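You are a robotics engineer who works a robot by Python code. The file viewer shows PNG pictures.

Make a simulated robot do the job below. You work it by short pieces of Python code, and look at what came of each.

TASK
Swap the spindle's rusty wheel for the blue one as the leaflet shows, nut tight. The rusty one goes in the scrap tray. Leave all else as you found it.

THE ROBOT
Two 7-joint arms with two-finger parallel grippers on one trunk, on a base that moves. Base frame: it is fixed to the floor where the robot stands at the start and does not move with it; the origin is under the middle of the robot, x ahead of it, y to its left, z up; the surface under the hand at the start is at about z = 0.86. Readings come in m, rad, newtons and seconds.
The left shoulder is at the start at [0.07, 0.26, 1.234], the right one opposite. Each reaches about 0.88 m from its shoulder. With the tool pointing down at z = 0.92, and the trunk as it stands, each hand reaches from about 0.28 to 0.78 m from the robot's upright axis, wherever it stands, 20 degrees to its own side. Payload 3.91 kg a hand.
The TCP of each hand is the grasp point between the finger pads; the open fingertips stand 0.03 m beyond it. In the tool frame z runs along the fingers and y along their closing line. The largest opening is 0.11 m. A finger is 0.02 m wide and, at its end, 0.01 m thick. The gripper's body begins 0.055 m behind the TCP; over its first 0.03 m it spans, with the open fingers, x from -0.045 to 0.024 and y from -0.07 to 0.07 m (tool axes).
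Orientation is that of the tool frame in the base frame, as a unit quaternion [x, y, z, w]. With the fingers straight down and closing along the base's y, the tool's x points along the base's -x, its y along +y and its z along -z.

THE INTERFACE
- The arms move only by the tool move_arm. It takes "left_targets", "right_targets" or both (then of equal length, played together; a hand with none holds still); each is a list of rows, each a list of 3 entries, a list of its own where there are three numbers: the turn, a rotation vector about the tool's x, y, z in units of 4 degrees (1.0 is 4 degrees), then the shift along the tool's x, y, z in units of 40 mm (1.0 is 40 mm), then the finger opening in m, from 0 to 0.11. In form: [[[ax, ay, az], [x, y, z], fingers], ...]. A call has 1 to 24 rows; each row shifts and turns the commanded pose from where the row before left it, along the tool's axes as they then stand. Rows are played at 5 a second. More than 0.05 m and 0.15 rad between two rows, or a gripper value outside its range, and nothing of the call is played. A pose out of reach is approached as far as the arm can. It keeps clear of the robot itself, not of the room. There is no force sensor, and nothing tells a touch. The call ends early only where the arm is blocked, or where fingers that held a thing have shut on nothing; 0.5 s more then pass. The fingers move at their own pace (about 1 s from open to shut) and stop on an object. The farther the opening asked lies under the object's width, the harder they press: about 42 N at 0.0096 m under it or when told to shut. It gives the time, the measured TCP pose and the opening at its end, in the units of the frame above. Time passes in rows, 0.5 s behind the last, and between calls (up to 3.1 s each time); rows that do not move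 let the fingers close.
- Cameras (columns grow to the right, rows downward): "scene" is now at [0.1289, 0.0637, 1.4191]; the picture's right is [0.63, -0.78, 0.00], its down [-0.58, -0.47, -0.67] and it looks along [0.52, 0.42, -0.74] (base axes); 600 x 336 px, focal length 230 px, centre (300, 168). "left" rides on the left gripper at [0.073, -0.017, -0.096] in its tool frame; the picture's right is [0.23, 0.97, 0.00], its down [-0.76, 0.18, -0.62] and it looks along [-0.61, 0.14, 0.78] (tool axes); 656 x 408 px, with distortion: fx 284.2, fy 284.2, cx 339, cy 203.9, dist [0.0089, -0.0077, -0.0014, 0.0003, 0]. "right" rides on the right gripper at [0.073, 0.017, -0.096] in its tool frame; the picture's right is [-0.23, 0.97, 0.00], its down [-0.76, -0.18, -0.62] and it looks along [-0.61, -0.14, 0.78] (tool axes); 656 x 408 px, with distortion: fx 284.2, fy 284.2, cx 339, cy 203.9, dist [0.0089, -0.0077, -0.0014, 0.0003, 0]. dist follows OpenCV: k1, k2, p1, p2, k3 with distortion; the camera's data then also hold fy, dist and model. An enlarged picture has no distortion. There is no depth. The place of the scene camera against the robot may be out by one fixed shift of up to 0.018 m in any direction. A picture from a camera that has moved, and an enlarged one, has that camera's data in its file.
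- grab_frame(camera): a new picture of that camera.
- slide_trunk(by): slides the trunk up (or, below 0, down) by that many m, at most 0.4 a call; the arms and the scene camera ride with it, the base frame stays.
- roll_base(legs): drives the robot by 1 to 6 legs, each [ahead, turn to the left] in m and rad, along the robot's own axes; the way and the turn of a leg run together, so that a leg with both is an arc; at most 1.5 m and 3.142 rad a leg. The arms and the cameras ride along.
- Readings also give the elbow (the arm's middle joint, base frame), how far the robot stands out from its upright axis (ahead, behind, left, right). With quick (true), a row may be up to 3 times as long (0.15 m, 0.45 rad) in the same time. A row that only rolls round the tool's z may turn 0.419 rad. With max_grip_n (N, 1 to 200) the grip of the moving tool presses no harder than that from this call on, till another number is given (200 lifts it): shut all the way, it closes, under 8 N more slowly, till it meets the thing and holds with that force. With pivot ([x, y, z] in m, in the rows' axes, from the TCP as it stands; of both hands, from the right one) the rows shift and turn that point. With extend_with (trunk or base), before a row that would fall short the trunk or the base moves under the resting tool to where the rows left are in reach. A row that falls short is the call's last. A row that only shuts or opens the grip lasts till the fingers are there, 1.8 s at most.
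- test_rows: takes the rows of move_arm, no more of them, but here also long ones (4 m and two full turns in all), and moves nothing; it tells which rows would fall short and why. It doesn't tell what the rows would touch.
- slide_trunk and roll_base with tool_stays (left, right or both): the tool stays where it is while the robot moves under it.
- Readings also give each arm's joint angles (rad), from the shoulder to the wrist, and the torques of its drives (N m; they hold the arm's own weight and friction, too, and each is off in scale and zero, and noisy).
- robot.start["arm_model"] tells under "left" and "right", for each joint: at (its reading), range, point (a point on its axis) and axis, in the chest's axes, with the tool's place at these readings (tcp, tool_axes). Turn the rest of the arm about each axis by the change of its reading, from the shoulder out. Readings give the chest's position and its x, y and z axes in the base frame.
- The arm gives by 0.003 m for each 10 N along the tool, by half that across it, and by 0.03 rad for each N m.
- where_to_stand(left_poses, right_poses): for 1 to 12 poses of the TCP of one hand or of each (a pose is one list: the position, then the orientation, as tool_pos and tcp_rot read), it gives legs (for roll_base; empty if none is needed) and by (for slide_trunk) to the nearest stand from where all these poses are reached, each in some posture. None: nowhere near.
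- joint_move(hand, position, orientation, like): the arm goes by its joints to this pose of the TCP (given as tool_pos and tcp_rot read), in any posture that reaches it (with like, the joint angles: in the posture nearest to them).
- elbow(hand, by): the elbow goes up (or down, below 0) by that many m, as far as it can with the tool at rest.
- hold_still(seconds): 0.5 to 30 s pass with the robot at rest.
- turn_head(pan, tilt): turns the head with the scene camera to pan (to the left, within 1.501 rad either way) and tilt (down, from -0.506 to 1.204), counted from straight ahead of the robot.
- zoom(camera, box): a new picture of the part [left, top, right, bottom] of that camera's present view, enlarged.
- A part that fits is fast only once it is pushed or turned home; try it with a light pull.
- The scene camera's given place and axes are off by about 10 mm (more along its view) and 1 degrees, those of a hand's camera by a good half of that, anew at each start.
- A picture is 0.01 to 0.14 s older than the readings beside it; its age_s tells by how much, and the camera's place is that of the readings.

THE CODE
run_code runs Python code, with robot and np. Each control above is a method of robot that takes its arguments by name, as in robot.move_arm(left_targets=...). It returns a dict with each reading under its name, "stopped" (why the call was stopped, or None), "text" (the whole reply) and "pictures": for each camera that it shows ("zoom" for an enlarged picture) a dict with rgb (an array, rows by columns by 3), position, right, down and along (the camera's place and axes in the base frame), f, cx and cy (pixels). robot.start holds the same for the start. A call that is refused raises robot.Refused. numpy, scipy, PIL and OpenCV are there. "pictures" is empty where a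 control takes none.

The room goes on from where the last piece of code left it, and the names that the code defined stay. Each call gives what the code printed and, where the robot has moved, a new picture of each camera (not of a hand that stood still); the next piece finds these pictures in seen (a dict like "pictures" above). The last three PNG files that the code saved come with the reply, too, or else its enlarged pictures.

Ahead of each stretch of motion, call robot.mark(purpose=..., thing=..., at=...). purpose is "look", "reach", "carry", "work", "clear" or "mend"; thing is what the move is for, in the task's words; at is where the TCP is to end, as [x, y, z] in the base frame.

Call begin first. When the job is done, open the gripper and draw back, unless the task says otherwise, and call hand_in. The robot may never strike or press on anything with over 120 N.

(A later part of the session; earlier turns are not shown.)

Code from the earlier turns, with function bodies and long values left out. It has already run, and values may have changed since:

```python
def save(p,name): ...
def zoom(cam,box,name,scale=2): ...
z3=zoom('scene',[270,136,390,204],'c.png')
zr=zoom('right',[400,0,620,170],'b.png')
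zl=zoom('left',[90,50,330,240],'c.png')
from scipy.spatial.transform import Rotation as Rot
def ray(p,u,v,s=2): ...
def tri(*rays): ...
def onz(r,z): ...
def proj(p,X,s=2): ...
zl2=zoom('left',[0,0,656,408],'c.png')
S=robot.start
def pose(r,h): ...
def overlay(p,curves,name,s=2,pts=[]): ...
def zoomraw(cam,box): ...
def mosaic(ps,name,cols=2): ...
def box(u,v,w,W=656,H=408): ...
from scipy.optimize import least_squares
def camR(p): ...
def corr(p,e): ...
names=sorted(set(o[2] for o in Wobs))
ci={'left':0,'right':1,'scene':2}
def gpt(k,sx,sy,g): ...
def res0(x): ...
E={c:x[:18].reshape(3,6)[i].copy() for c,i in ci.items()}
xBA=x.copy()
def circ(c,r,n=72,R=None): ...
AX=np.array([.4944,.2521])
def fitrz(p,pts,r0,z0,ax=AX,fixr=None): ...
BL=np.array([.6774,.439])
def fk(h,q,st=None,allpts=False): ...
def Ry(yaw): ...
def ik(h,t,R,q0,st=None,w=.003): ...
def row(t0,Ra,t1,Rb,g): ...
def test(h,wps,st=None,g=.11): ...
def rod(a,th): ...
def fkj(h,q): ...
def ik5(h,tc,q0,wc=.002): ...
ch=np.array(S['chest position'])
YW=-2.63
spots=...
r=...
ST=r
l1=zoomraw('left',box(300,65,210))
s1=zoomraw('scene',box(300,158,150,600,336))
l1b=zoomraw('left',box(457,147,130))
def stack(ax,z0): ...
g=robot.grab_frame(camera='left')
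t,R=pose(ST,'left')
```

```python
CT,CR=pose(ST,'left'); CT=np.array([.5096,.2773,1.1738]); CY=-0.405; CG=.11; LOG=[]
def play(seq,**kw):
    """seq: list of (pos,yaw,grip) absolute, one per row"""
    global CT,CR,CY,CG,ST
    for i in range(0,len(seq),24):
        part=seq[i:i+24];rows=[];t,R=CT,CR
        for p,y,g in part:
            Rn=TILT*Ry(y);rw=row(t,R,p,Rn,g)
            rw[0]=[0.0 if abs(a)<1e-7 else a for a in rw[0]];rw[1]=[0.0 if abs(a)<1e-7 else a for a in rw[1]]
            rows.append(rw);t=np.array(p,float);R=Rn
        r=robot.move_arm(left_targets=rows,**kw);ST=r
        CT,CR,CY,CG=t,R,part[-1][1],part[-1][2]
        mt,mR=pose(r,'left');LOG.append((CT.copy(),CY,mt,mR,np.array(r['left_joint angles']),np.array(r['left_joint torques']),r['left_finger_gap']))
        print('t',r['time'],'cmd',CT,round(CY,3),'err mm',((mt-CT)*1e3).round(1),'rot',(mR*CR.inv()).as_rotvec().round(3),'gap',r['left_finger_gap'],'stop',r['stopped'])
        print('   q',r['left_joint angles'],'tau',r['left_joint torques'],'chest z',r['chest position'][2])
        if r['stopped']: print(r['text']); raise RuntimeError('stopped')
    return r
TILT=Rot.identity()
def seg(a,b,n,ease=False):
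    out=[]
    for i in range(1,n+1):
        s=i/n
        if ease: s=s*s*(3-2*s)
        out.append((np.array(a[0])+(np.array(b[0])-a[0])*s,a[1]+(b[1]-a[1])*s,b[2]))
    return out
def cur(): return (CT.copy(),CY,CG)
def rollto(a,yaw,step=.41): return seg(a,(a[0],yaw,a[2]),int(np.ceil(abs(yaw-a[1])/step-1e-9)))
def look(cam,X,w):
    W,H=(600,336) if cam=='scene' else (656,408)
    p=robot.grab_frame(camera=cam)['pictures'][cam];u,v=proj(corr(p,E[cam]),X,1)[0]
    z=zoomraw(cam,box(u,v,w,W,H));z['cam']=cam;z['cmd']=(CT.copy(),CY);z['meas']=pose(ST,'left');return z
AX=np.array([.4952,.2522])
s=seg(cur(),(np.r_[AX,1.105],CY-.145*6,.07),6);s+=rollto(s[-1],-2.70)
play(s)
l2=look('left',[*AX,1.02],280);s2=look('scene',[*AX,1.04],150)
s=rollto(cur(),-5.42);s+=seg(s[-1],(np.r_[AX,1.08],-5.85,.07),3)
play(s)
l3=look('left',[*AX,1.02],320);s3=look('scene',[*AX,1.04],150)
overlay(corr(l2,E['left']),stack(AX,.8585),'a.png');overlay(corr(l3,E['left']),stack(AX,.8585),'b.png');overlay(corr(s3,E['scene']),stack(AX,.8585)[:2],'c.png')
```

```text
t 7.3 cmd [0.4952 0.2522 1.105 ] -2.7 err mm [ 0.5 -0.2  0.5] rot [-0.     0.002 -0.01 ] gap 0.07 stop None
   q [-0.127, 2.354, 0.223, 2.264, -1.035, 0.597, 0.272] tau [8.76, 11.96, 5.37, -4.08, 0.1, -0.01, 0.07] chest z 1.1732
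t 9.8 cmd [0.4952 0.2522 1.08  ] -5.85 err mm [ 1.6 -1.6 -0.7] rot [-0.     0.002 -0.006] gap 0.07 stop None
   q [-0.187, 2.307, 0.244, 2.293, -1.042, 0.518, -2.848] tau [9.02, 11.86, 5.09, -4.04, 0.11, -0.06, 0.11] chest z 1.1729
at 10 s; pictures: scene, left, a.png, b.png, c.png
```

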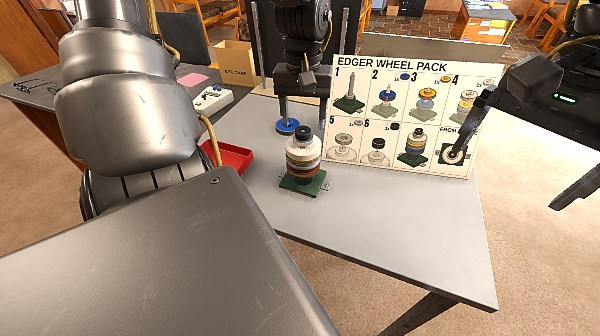

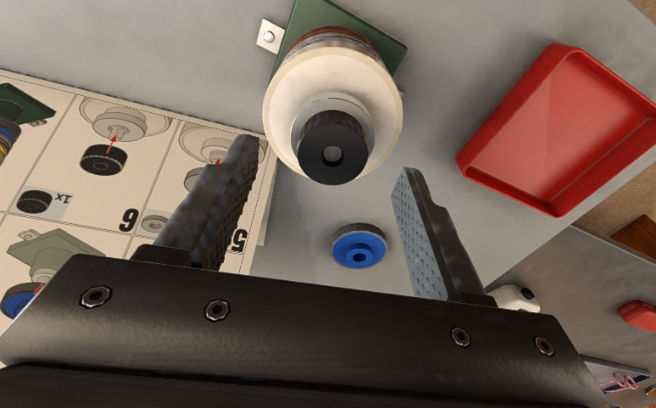

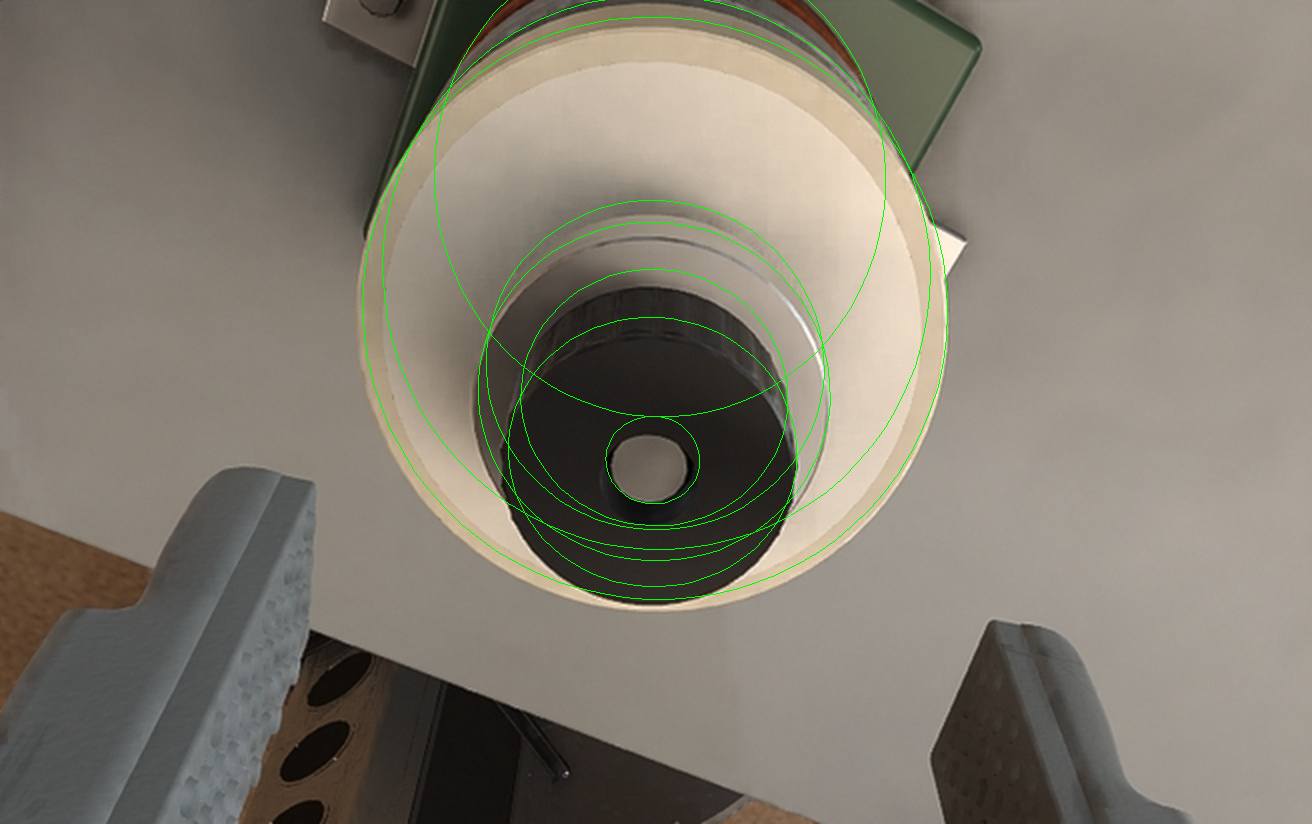

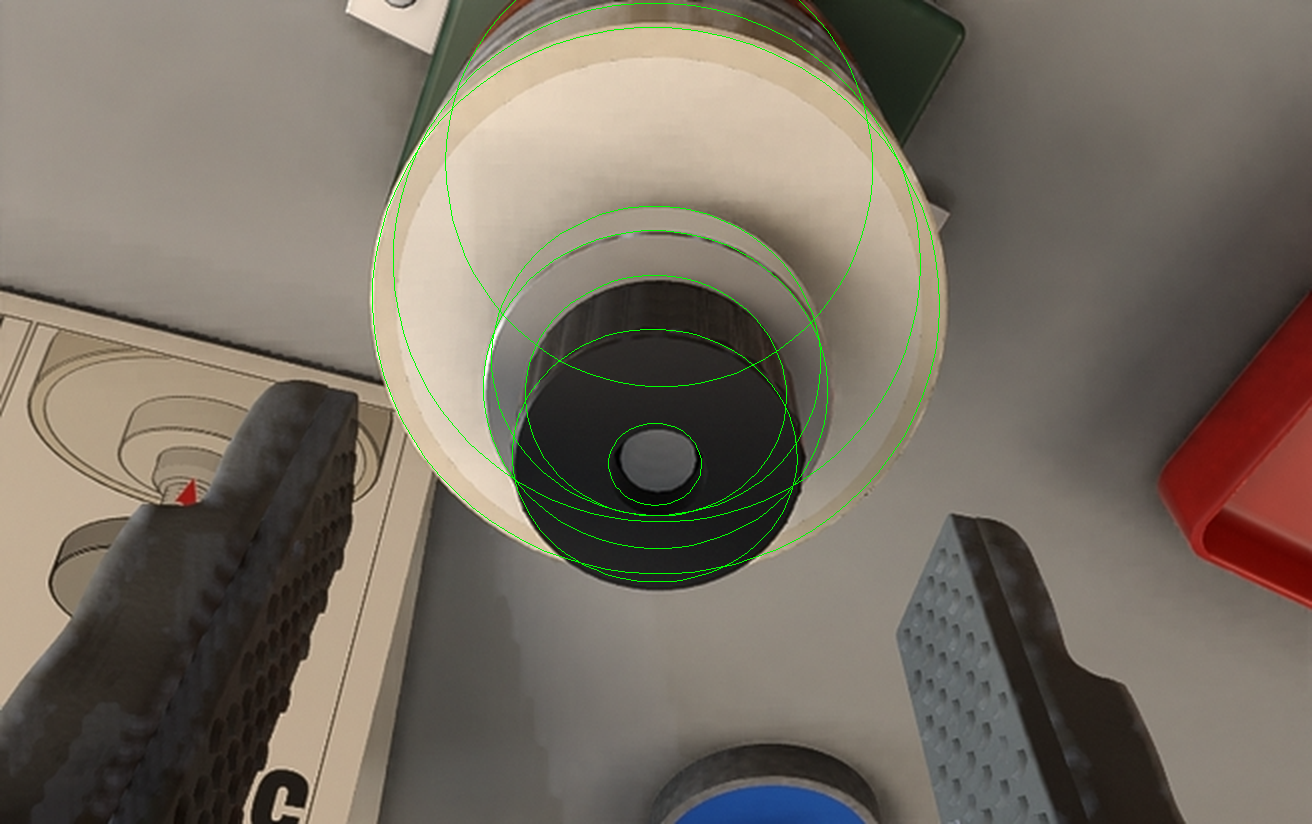

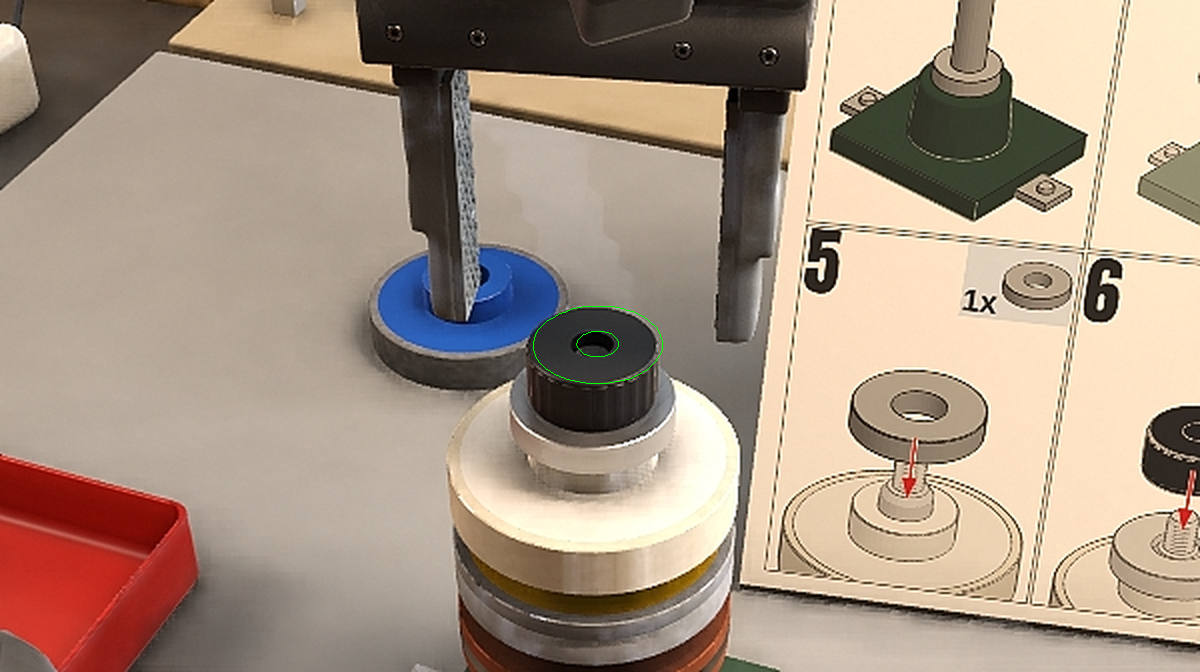

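```python
from scipy.ndimage import map_coordinates,gaussian_filter
def edgepts(p,c,r,k=4,arc=None,n=120,sign=0,R=None):
    im=gaussian_filter(np.asarray(p['rgb'],float),(0.7,0.7,0));H,W=im.shape[:2]
    P=circ(c,r,n,R)[:-1];uv=proj(p,P,1);uo=proj(p,circ(c,r*1.02,n,R)[:-1],1)
    tg=np.roll(uv,-1,0)-np.roll(uv,1,0);nr=np.c_[tg[:,1],-tg[:,0]];nr/=np.linalg.norm(nr,axis=1)[:,None];nr*=np.sign(((uo-uv)*nr).sum(1))[:,None]
    s=np.arange(-k,k+.01,.25);out=[]
    dc=(np.array(p['position'])-c)[:2];dc/=np.linalg.norm(dc)
    for i in range(n):
        if arc is not None and not(arc[0]<=((P[i]-c)[:2]@dc)/r<=arc[1]): continue
        q=uv[i]+s[:,None]*nr[i]
        if q.min()<1 or q[:,0].max()>W-1 or q[:,1].max()>H-1: continue
        v=np.array([map_coordinates(im[...,j],[q[:,1]-.5,q[:,0]-.5],order=1) for j in range(3)])
        d=gaussian_filter(np.gradient(v,axis=1),(0,2));g=np.linalg.norm(d,axis=0) if sign==0 else sign*d.sum(0)/1.7
        j=g.argmax()
        if 0<j<len(s)-1 and g[j]>.6: out.append(q[j])
    return np.array(out)
def back(p,uv,z):
    d=np.array(p['along'])+np.outer((uv[:,0]-p['cx'])/p['f'],p['right'])+np.outer((uv[:,1]-p['cy'])/p['f'],p['down']);o=np.array(p['position'])
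    return o+d*((z-o[2])/d[:,2])[:,None]
def fitc(p,c,r,ks=(6,3,2),fixr=False,**kw):
    c=np.array(c,float)
    for k in ks:
        uv=edgepts(p,c,r,k,**kw);P=back(p,uv,c[2])[:,:2]
        s=least_squares(lambda x:np.linalg.norm(P-x[:2],axis=1)-(r if fixr else x[2]),[c[0],c[1],r],loss='cauchy',f_scale=.00015,x_scale=.001)
        c[:2]=s.x[:2];r=r if fixr else s.x[2]
    ok=np.abs(s.fun)<.0003
    return c,r,uv[ok]
OB=[]
for nm,p,cam,uv0 in(('l1',l1,'left',(633,520)),('l2',l2,'left',(648,479)),('l3',l3,'left',(659,472)),('s1',s1,'scene',(625,113)),('s3',s3,'scene',(592,344)),('z3',z3,'scene',(566,81)),('zr',zr,'right',(697,414)),('zl',zl,'left',(324,454))):
    cp=corr(p,E[cam]);c0=onz(ray(cp,*uv0),1.038)
    c,r,uv=fitc(cp,c0,.0188,ks=(3,2,1.5));OB.append((nm,p,cam,'nut',uv))
    c2,r2,uv2=fitc(cp,[c[0],c[1],.998],.0412,ks=(4,2,1.5),sign=-1)
    if cam!='scene': OB.append((nm,p,cam,'ring',uv2))
    print(nm,c,round(r,4),len(uv),'|',c2,round(r2,4),len(uv2))
views=[o[0] for o in OB if o[3]=='nut']
Wobs2=[('left',l1,'boltL',1046,105),('left',l1,'cNR',347,103),('left',l2,'cFR',984,42),('left',l3,'cNL',967,30),('scene',s1,'boltL',457,455),('scene',s1,'boltR',806,553),('scene',s1,'blue',498,44)]
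cp=corr(l1b,E['left']);cb,rb,uvb=fitc(cp,[*BL,.877],.0412,ks=(7,3,2));print('blue ring',cb,rb,len(uvb))
cb,rb,uvb=fitc(cp,[*cb[:2],.889],.01,ks=(5,3,2));print('blue hole',cb,rb,len(uvb));Wobs2.append(('left',l1b,'blue',*proj(cp,cb,2)[0]))
n0=len(xBA)
def res1(x):
    r=list(res0(x[:n0]));Ee=x[:18].reshape(3,6);X=x[25:n0].reshape(-1,3);nut=X[names.index('nut')];rn,rr=x[n0:n0+2];ring=x[n0+2:n0+5];D=x[n0+5:].reshape(-1,3)
    for nm,p,cam,k,uv in OB:
        cp=corr(p,Ee[ci[cam]]);cp['position']=cp['position']+D[views.index(nm)];c,rad=(nut,rn) if k=='nut' else (ring,rr)
        r+=list((np.linalg.norm(back(cp,uv,c[2])[:,:2]-c[:2],axis=1)-rad)/(.0001*np.sqrt(len(uv))*(1 if k=='nut' else .4)))
    for c,p,n,u,v in Wobs2: r+=list((proj(corr(p,Ee[ci[c]]),X[names.index(n)],2)[0]-[u,v])/4)
    return np.r_[r,D.ravel()/.0005,(ring-nut)[:2]/.001,(nut[2]-ring[2]-.04)/.001]
sol=least_squares(res1,np.r_[xBA,.0188,.041,*AX,.998,np.zeros(3*len(views))],x_scale=.001);x=sol.x
sd=np.sqrt(np.diag(np.linalg.inv(sol.jac.T@sol.jac)))
print(sol.cost);print(x[:18].reshape(3,6));print(sd[:18].reshape(3,6));print(x[18:25],sd[18:25])
for n,X,s in zip(names,x[25:n0].reshape(-1,3),sd[25:n0].reshape(-1,3)):print(n,X,s)
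print(x[n0:n0+5],x[n0+5:].reshape(-1,3))
for p in (l2,l3):
    t,R=p['meas'];print(R.inv().apply(p['position']-t),Ry(p['cmd'][1]).inv().apply(p['position']-p['cmd'][0]))
```

```text
l1 [0.4956 0.252  1.038 ] 0.0189 96 | [0.4951 0.2524 0.998 ] 0.0412 120
l2 [0.4933 0.2515 1.038 ] 0.0192 88 | [0.4937 0.2517 0.998 ] 0.0414 103
l3 [0.4953 0.2529 1.038 ] 0.019 92 | [0.4947 0.2524 0.998 ] 0.0414 97
s1 [0.4919 0.2522 1.038 ] 0.0188 79 | [0.4915 0.2519 0.998 ] 0.041 92
s3 [0.4921 0.2523 1.038 ] 0.0188 80 | [0.4915 0.2519 0.998 ] 0.041 91
z3 [0.4933 0.2518 1.038 ] 0.0188 90 | [0.4928 0.2513 0.998 ] 0.041 89
zr [0.4947 0.2519 1.038 ] 0.0186 86 | [0.4943 0.2516 0.998 ] 0.041 98
zl [0.4952 0.2519 1.038 ] 0.0187 66 | [0.4946 0.2522 0.998 ] 0.041 62
blue ring [0.679  0.4407 0.877 ] 0.0412645007097068 120
blue hole [0.6791 0.4406 0.889 ] 0.010296197152824102 120
48.007787129045056
[[ 0.004  -0.0023 -0.0015 -0.0133  0.0067  0.0054]
 [ 0.0013 -0.0015  0.0065 -0.0073  0.0025  0.0042]
 [ 0.0199  0.0122 -0.0156  0.0009 -0.0066  0.023 ]]
[[0.0001 0.0013 0.0016 0.0012 0.001  0.0008]
 [0.0002 0.0013 0.0016 0.0013 0.0012 0.0009]
 [0.0018 0.0022 0.0021 0.0028 0.0029 0.0027]]
[ 0.0098  0.0555  0.0272  0.024   0.0248  0.0453 -0.0667] [0.0001 0.0002 0.002  0.0004 0.0002 0.0004 0.002 ]
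blue [0.6783 0.4391 0.8905] [0.0014 0.001  0.0027]
boltL [0.4813 0.3181 0.8678] [0.0005 0.0005 0.0023]
boltR [0.508  0.1865 0.8678] [0.0007 0.0005 0.0023]
cFR [0.554  0.209  0.8723] [0.0005 0.0005 0.0022]
cNL [0.4353 0.2963 0.8723] [0.0005 0.0005 0.0022]
cNR [0.4576 0.189  0.8723] [0.0005 0.0005 0.0022]
nut [0.4946 0.2521 1.0397] [0.0003 0.0002 0.002 ]
tab [ 0.423  -0.2315  0.8592] [0.0016 0.0024 0.0033]
[0.0187 0.041  0.4945 0.2521 0.9993] [[-0.0005 -0.0002 -0.0004]
 [ 0.0003 -0.0002 -0.0007]
 [ 0.0004  0.0002 -0.0004]
 [ 0.0004 -0.0001  0.0002]
 [ 0.0002 -0.0001  0.0002]
 [-0.0002  0.0002 -0.0001]
 [-0.0003  0.0001  0.0007]
 [-0.0003 -0.0001 -0.    ]]
[ 0.0728 -0.0179 -0.0954] [ 0.0735 -0.0167 -0.0958]
[ 0.0741 -0.0161 -0.0955] [ 0.0732 -0.0178 -0.0949]
at 10 s; pictures: none, as the robot has not moved
```

```python
E={c:x[:18].reshape(3,6)[i].copy() for c,i in ci.items()}; xBA2=x.copy()
MP=np.array([.073,-.0173,-.096]);MR=Rot.from_matrix([Ry(0).inv().as_matrix()@camR(zl2),pose(S,'left')[1].inv().as_matrix()@camR(zl2),l2['meas'][1].inv().as_matrix()@camR(l2),l3['meas'][1].inv().as_matrix()@camR(l3)]).mean()
def ccam(p):
    """left camera placed by the commanded pose"""
    t,y=p['cmd'];R=Ry(y);q=dict(p);q['position']=t+R.apply(MP);q['right'],q['down'],q['along']=(R*MR).as_matrix().T
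    return corr(q,E['left'])
cs=[]
for p in(l2,l3):
    c,r_,uv=fitc(ccam(p),[.4946,.2521,.9993],.041,ks=(6,3,2),sign=-1);cs.append(c);print(c,r_,fitc(ccam(p),[c[0],c[1],1.0397],.0187,ks=(3,2))[:2])
AX=np.mean(cs,0)[:2];print(AX);Z0=.8605
ZN=1.0525
robot.mark(purpose='reach',thing='nut',at=[*map(float,AX),ZN])
s=seg(cur(),(np.r_[AX,ZN],CY,.052),3,True);s+=[(s[-1][0],CY,.024)]
play(s)
l4=look('left',[*AX,1.03],300);s4=look('scene',[*AX,1.03],100)
overlay(ccam(l4),[circ([*AX,1.0397],.0187)],'a.png');overlay(corr(s4,E['scene']),[circ([*AX,1.0397],.0187)],'b.png')
print(fitc(ccam(l4),[*AX,1.0397],.0187,ks=(5,3,2))[:2],fitc(ccam(l4),[*AX,.9993],.041,sign=-1)[:2])
```

```text
[0.4942 0.2519 0.9993] 0.041151158143546994 (array([0.4941, 0.2519, 1.0397]), np.float64(0.019056648299579954))
[0.495  0.2533 0.9993] 0.04143090399588516 (array([0.4951, 0.2536, 1.0397]), np.float64(0.018965628480894697))
[0.4946 0.2526]
t 11.3 cmd [0.4946 0.2526 1.0525] -5.85 err mm [ 0.  -1.8  0.2] rot [-0.     0.002 -0.006] gap 0.0359 stop None
   q [-0.241, 2.279, 0.236, 2.325, -1.018, 0.436, -2.824] tau [9.25, 12.01, 4.96, -3.61, 0.04, -0.01, 0.07] chest z 1.1729
(array([0.4956, 0.2532, 1.0397]), np.float64(0.019058211450595088)) (array([0.4958, 0.2533, 0.9993]), np.float64(0.041094856241391545))
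at 11 s; pictures: scene, left, a.png, b.png
```

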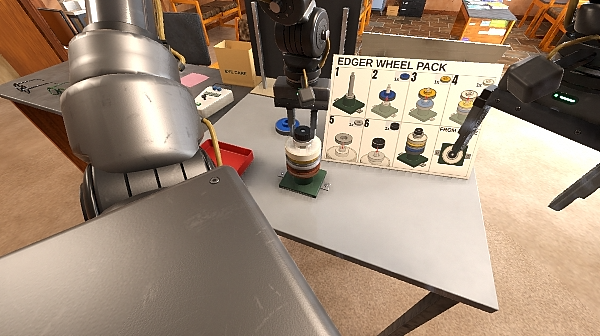

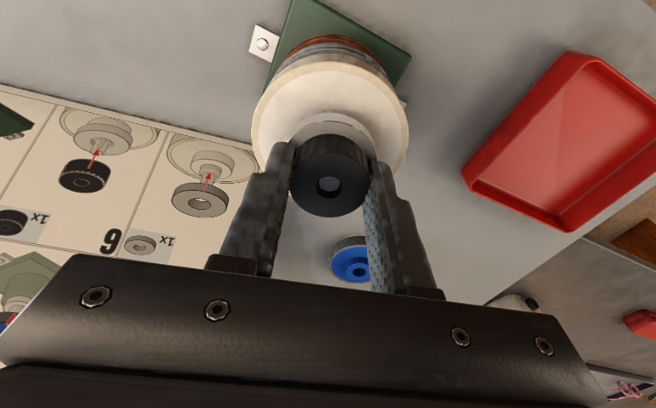

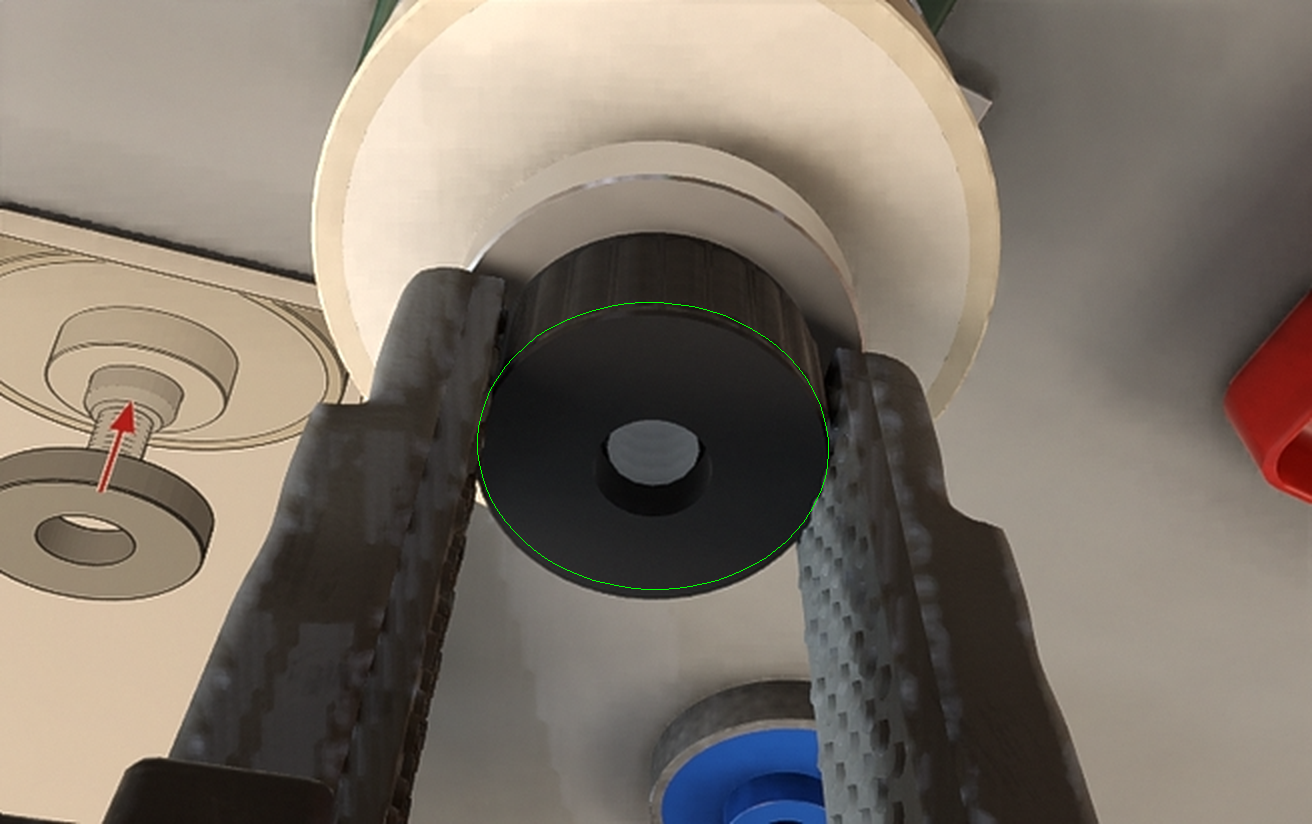

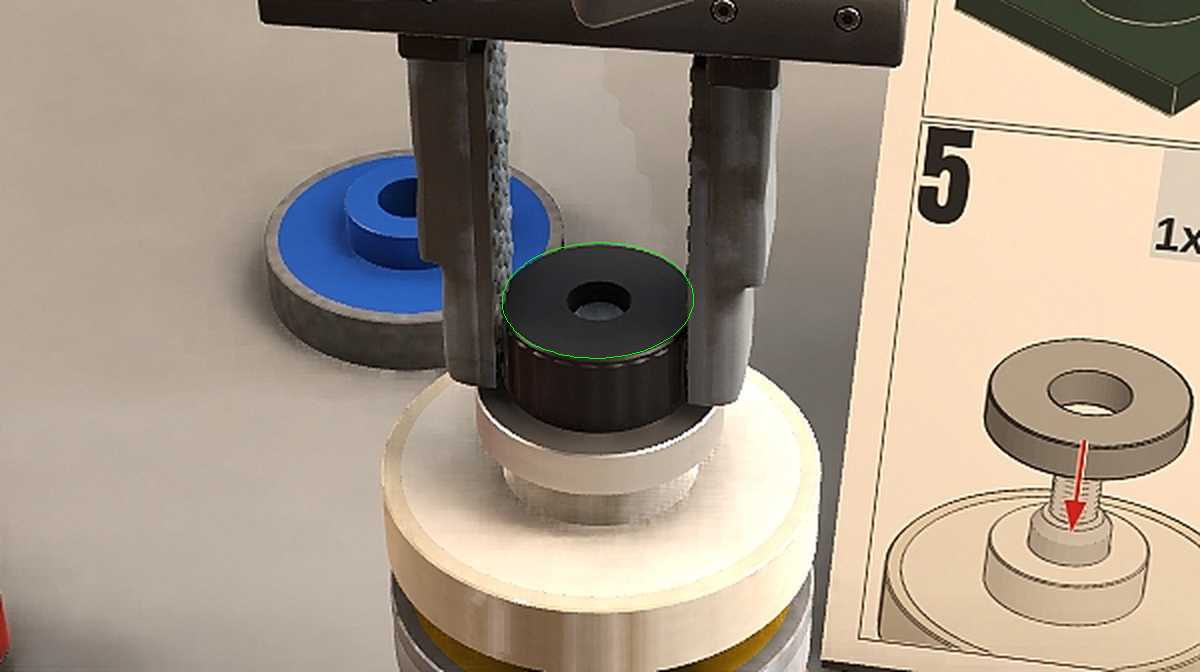

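```python
robot.mark(purpose='work',thing='nut',at=[*map(float,AX),ZN+.002])
s=seg(cur(),(np.r_[AX,ZN+.0006],CY+.56,.024),4)
s+=rollto(s[-1],-2.85,.33);s+=[(np.r_[AX,ZN+.0015],-2.708,.024)]
play(s)
l5=look('left',[*AX,1.03],300);s5=look('scene',[*AX,1.03],100)
def nutz(p,z,ref=None):
    cp=corr(p,E['scene']);c,r_,uv=fitc(cp,[*AX,z],.0187,ks=(6,3,2));u,v=proj(cp,c,2)[0];o,d=ray(cp,u,v);a=AX if ref is None else ref
    k=((a-o[:2])@d[:2])/(d[:2]@d[:2]);return (o+k*d),r_
print(nutz(s4,1.0397),nutz(s5,1.041))
overlay(ccam(l5),[circ([*AX,1.0412],.0187)],'a.png');overlay(corr(s5,E['scene']),[circ([*AX,1.0397],.0187)],'b.png')
print(fitc(ccam(l5),[*AX,1.0412],.0187,ks=(5,3,2))[:2],fitc(ccam(l5),[*AX,.9993],.041,sign=-1)[:2])
```

```text
t 14.4 cmd [0.4946 0.2526 1.054 ] -2.708 err mm [ 0.9 -1.2  0.2] rot [ 0.    -0.002  0.002] gap 0.036 stop None
   q [-0.234, 2.293, 0.216, 2.325, -1.0, 0.431, 0.323] tau [9.87, 11.88, 5.35, -3.59, -0.03, 0.4, 0.06] chest z 1.174
(array([0.4947, 0.2525, 1.039 ]), np.float64(0.01891745855744238)) (array([0.4946, 0.2525, 1.04  ]), np.float64(0.018894967111043465))
(array([0.4933, 0.2518, 1.0412]), np.float64(0.018772085896719963)) (array([0.4931, 0.2517, 0.9993]), np.float64(0.041280210890797524))
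at 14 s; pictures: scene, left, a.png, b.png
```

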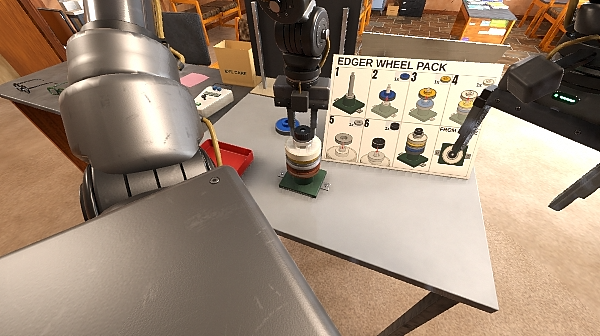

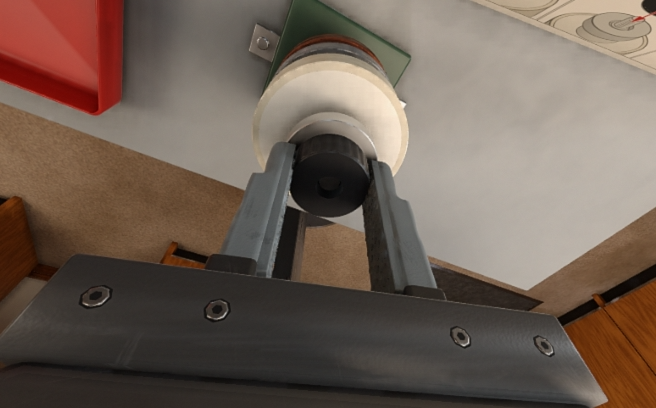

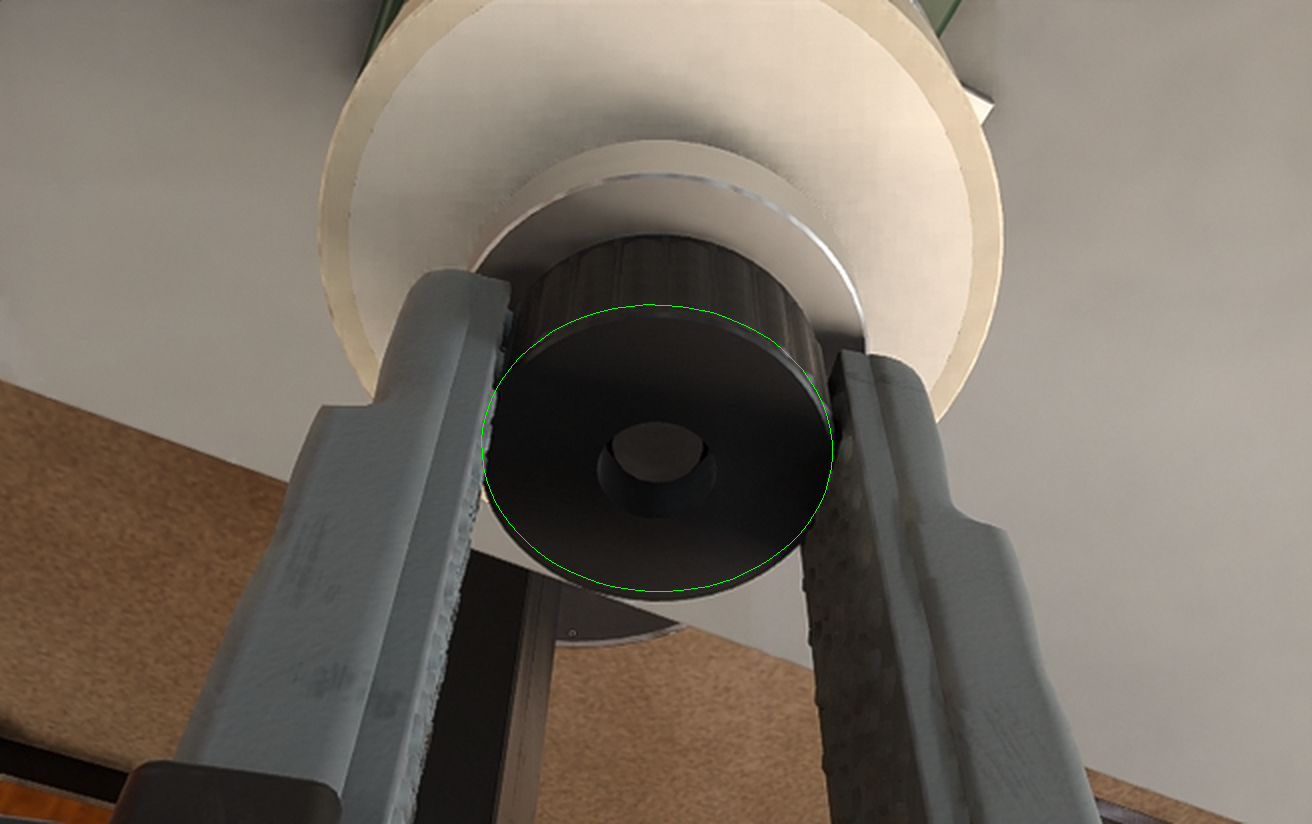

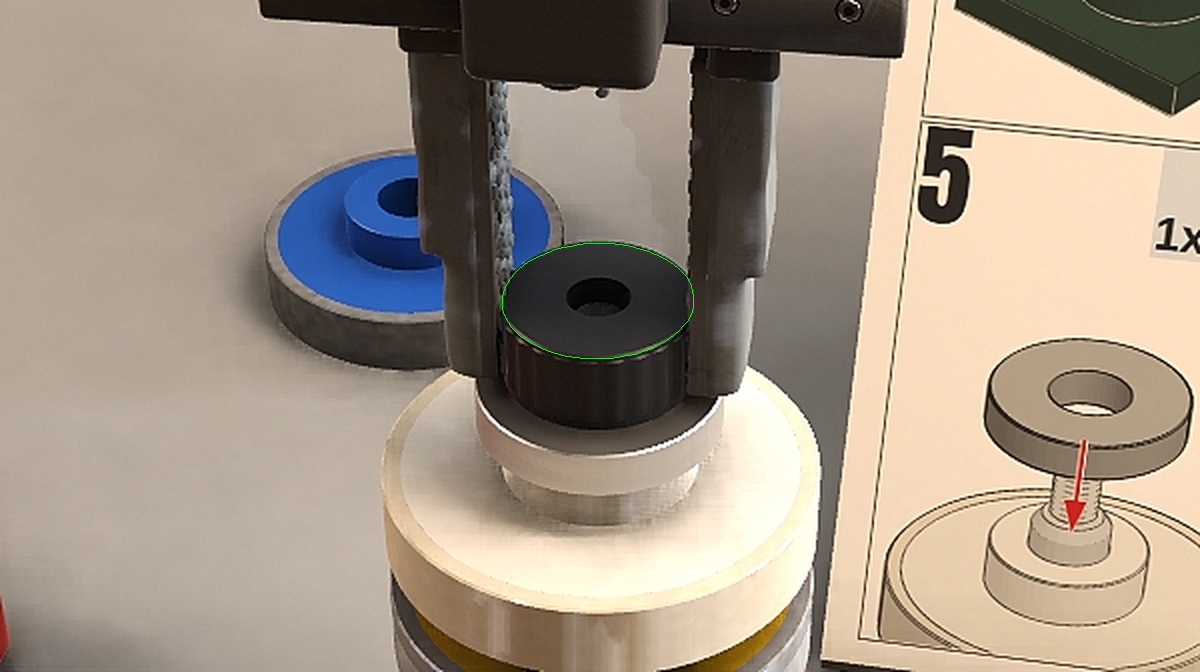

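```python
s=rollto(cur(),-0.38,.40);s+=seg(s[-1],(np.r_[AX,ZN+.0035],-0.10,.024),2)
play(s);TURN=5.75
l6=look('left',[*AX,1.03],300);s6=look('scene',[*AX,1.03],100)
print(nutz(s6,1.042))
overlay(ccam(l6),[],'a.png');overlay(corr(s6,E['scene']),[circ([*AX,1.0397],.0187)],'b.png')
print(fitc(ccam(l6),[*AX,1.0432],.0187,ks=(5,3,2))[:2],fitc(ccam(l6),[*AX,.9993],.041,sign=-1)[:2])
```

```text
t 16.4 cmd [0.4946 0.2526 1.056 ] -0.1 err mm [-0.2 -1.1 -1. ] rot [0.    0.004 0.004] gap 0.036 stop None
   q [-0.232, 2.306, 0.204, 2.32, -0.986, 0.443, 2.93] tau [11.97, 12.7, 6.17, -5.79, 0.13, -0.73, 0.06] chest z 1.173
(array([0.4946, 0.2526, 1.041 ]), np.float64(0.018451628699771957))
(array([0.4957, 0.2527, 1.0432]), np.float64(0.019052842036910295)) (array([0.497 , 0.2526, 0.9993]), np.float64(0.041583585385501255))
at 16 s; pictures: scene, left, a.png, b.png
```

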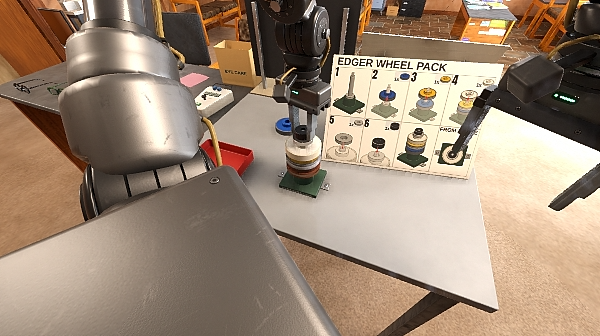

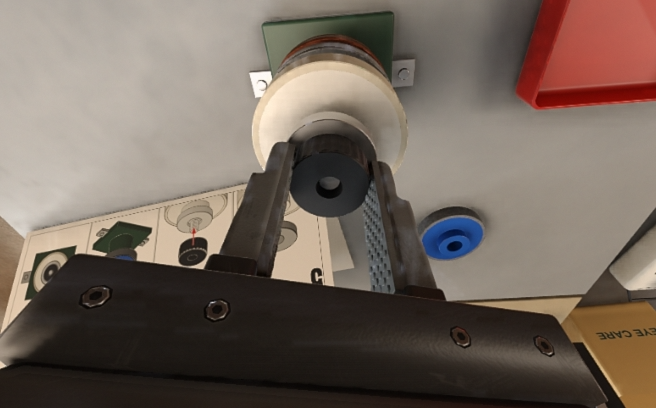

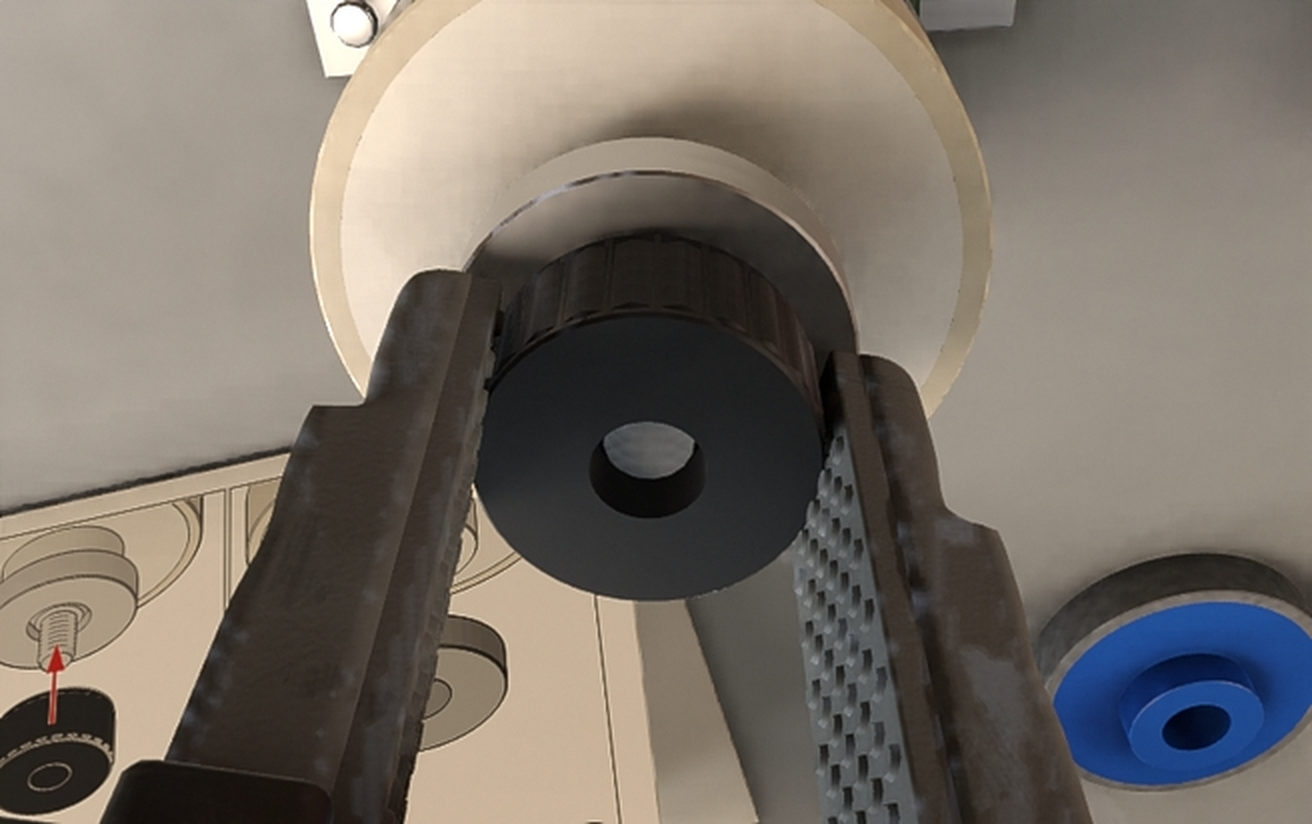

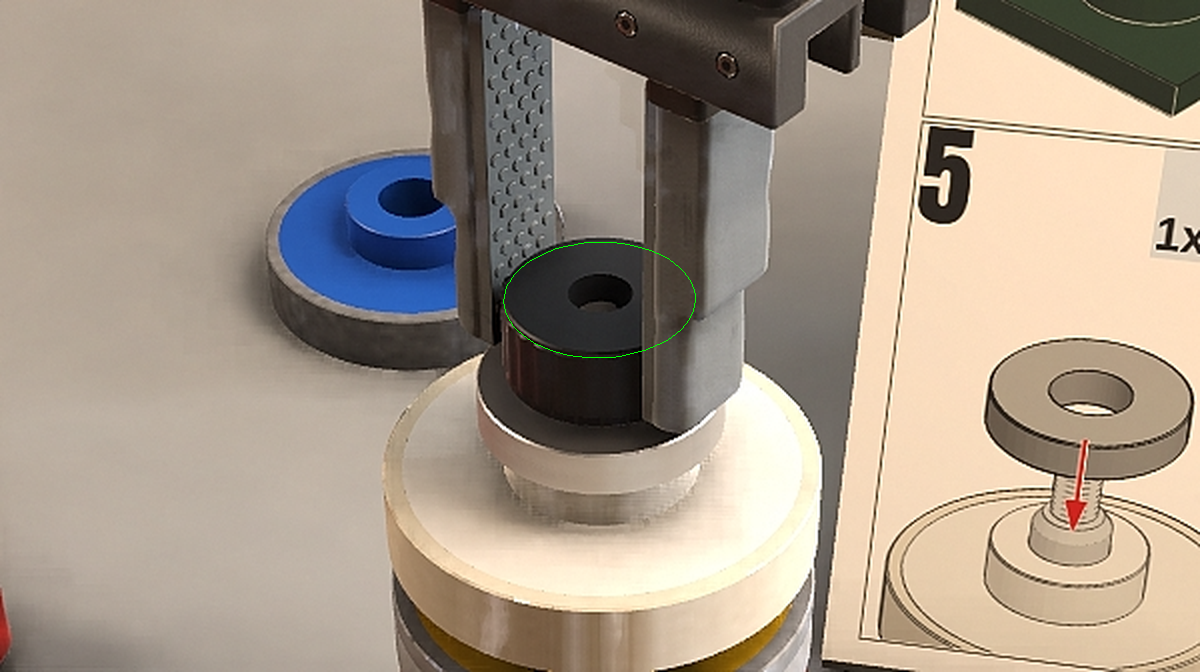

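```python
PITCH=.002
AX=np.array([.4945,.2523])
def zn(turn): return ZN+turn/(2*np.pi)*PITCH
def unscrew_stroke(stops=(-3.0,-0.10)):
    global TURN
    robot.mark(purpose='work',thing='nut',at=[*map(float,AX),float(zn(TURN+5.8))])
    s=[(CT.copy(),CY,.052)];s+=[(np.r_[AX,zn(TURN)],CY-.14,.052)];s+=rollto(s[-1],-5.9);s+=[(s[-1][0],-5.9,.024)]
    play(s)
    for y in stops:
        d=y-CY
        s=[(np.r_[AX,zn(TURN+d)+.0003],CY+.14,.024)];s+=rollto(s[-1],y-.14,.40);s+=[(np.r_[AX,zn(TURN+d)+.002],y,.024)]
        r=play(s);TURN+=d
        sp=look('scene',[*AX,1.03],100);nz=nutz(sp,1.0397+zn(TURN)-ZN+.0005)[0][2];print('turn',TURN,'nut z',nz,'expected',1.039+zn(TURN)-ZN)
        if r['left_joint torques'][0]<10.2: print('free?');break
    lp=look('left',[*AX,1.03],300)
    overlay(ccam(lp),[],'a.png');overlay(corr(sp,E['scene']),[circ([*AX,1.0397],.0187)],'b.png')
    return lp,sp
l7,s7=unscrew_stroke()
```

```text
t 20.9 cmd [0.4945 0.2523 1.0543] -5.9 err mm [ 1.  -1.  -0.8] rot [ 0.003 -0.004 -0.001] gap 0.0363 stop None
   q [-0.234, 2.288, 0.227, 2.325, -1.011, 0.435, -2.869] tau [10.08, 11.69, 5.31, -3.71, -0.01, 0.03, 0.1] chest z 1.173
t 23.1 cmd [0.4945 0.2523 1.0573] -3.0 err mm [-0.7 -0.8 -1. ] rot [ 0.002  0.004 -0.002] gap 0.0363 stop None
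   q [-0.237, 2.29, 0.23, 2.32, -1.012, 0.447, 0.026] tau [11.35, 13.12, 6.37, -5.43, 0.22, -0.38, 0.09] chest z 1.1727
turn 8.65 nut z 1.0416608137359535 expected 1.0417533805154895
t 25.3 cmd [0.4945 0.2523 1.0582] -0.1 err mm [ 0.4 -0.5 -1.3] rot [0.    0.002 0.002] gap 0.036 stop None
   q [-0.225, 2.295, 0.215, 2.321, -1.0, 0.445, 2.925] tau [10.83, 13.34, 6.07, -5.06, -0.26, -0.29, 0.09] chest z 1.1728
turn 11.55 nut z 1.042761291766991 expected 1.0426764791854224
at 25 s; pictures: scene, a.png, b.png
```

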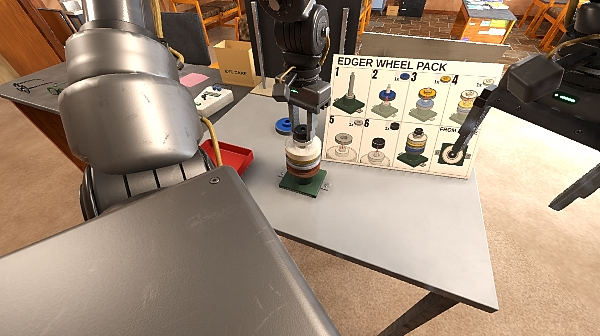

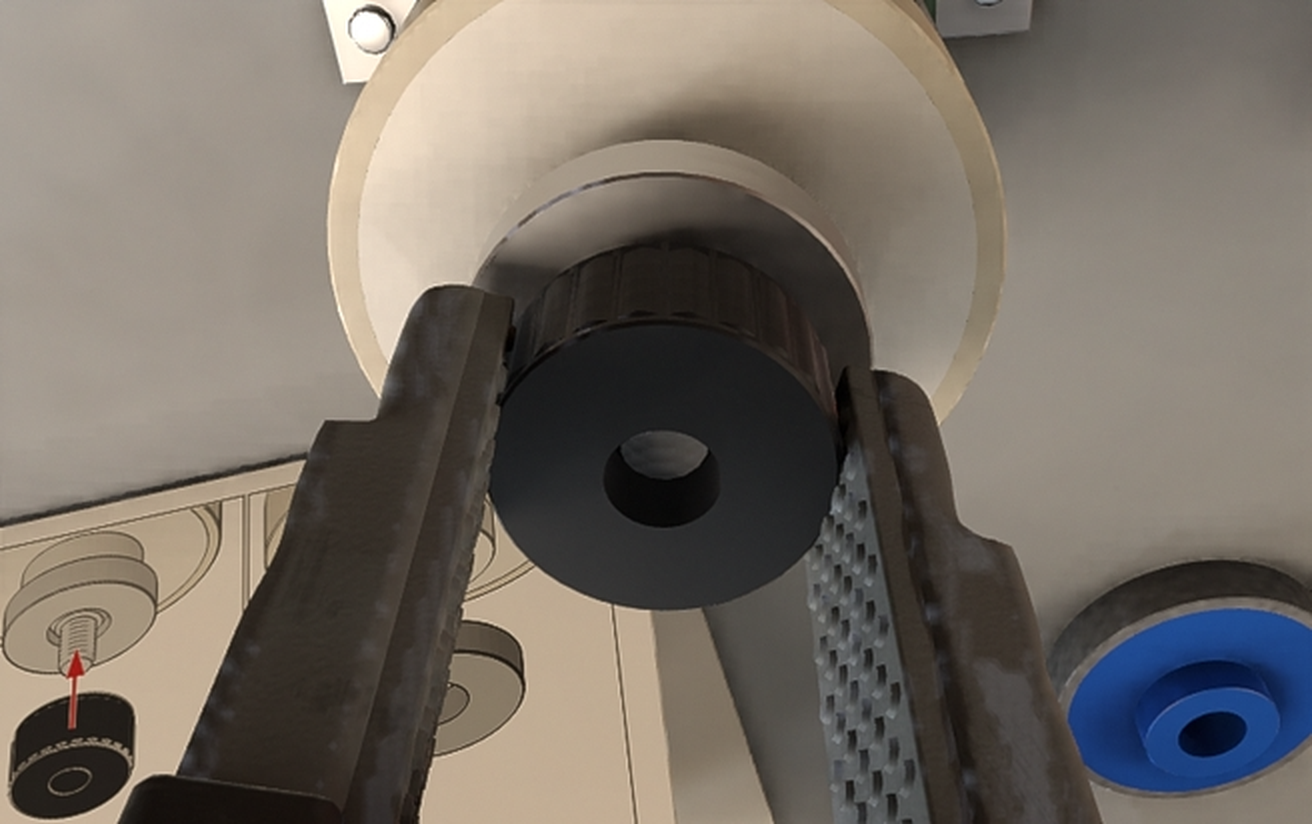

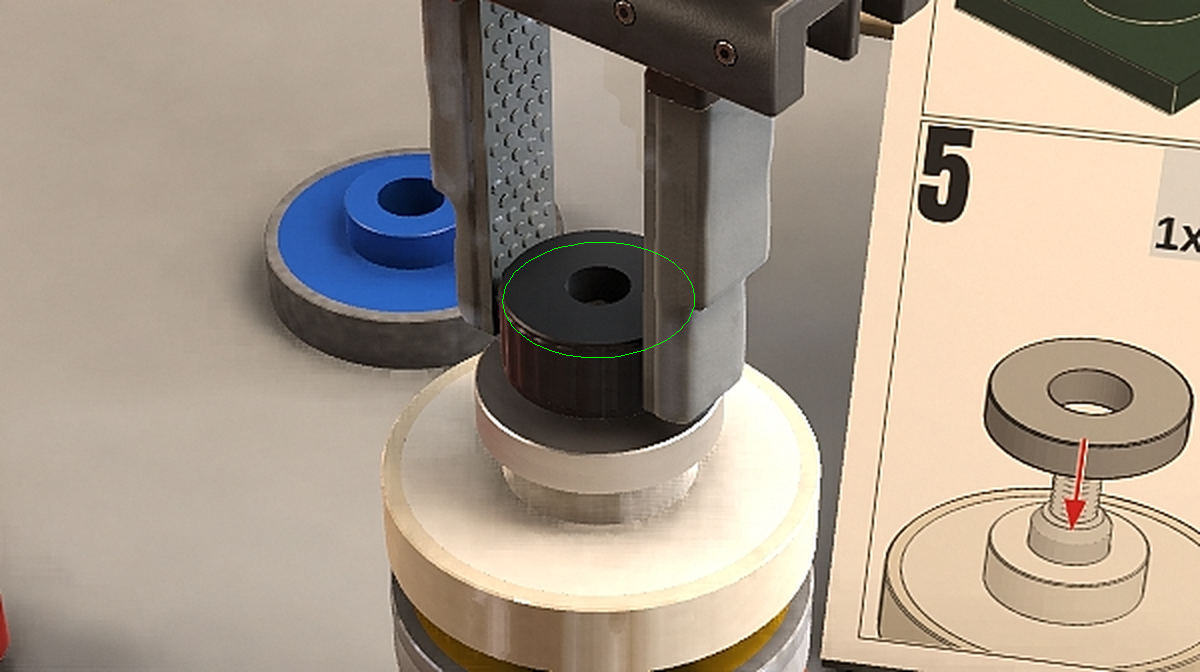

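```python
l8,s8=unscrew_stroke(stops=(-2.63,-0.10))
```

```text
t 29.8 cmd [0.4945 0.2523 1.0562] -5.9 err mm [ 0.9 -0.4  0.5] rot [-0.002  0.002 -0.005] gap 0.0361 stop None
   q [-0.236, 2.283, 0.234, 2.32, -1.019, 0.442, -2.878] tau [9.08, 12.64, 5.39, -3.68, -0.03, 0.05, 0.15] chest z 1.1746
t 32.2 cmd [0.4945 0.2523 1.0592] -2.63 err mm [ 0.2 -0.9 -1.8] rot [-0.001  0.002  0.   ] gap 0.0361 stop None
   q [-0.227, 2.295, 0.218, 2.325, -1.002, 0.442, 0.4] tau [11.65, 13.95, 6.38, -5.97, -0.48, -0.33, 0.11] chest z 1.1745
turn 14.82 nut z 1.0434069015639924 expected 1.0437173525132437
t 34.2 cmd [0.4945 0.2523 1.06  ] -0.1 err mm [ 0.3 -0.1 -1.2] rot [-0.002  0.002 -0.   ] gap 0.0361 stop None
   q [-0.229, 2.293, 0.225, 2.318, -1.009, 0.449, 2.927] tau [11.92, 14.01, 6.34, -5.49, -0.39, -0.24, 0.09] chest z 1.1741
turn 17.35 nut z 1.0445047751366674 expected 1.0445226765252886
at 34 s; pictures: scene, a.png, b.png
```

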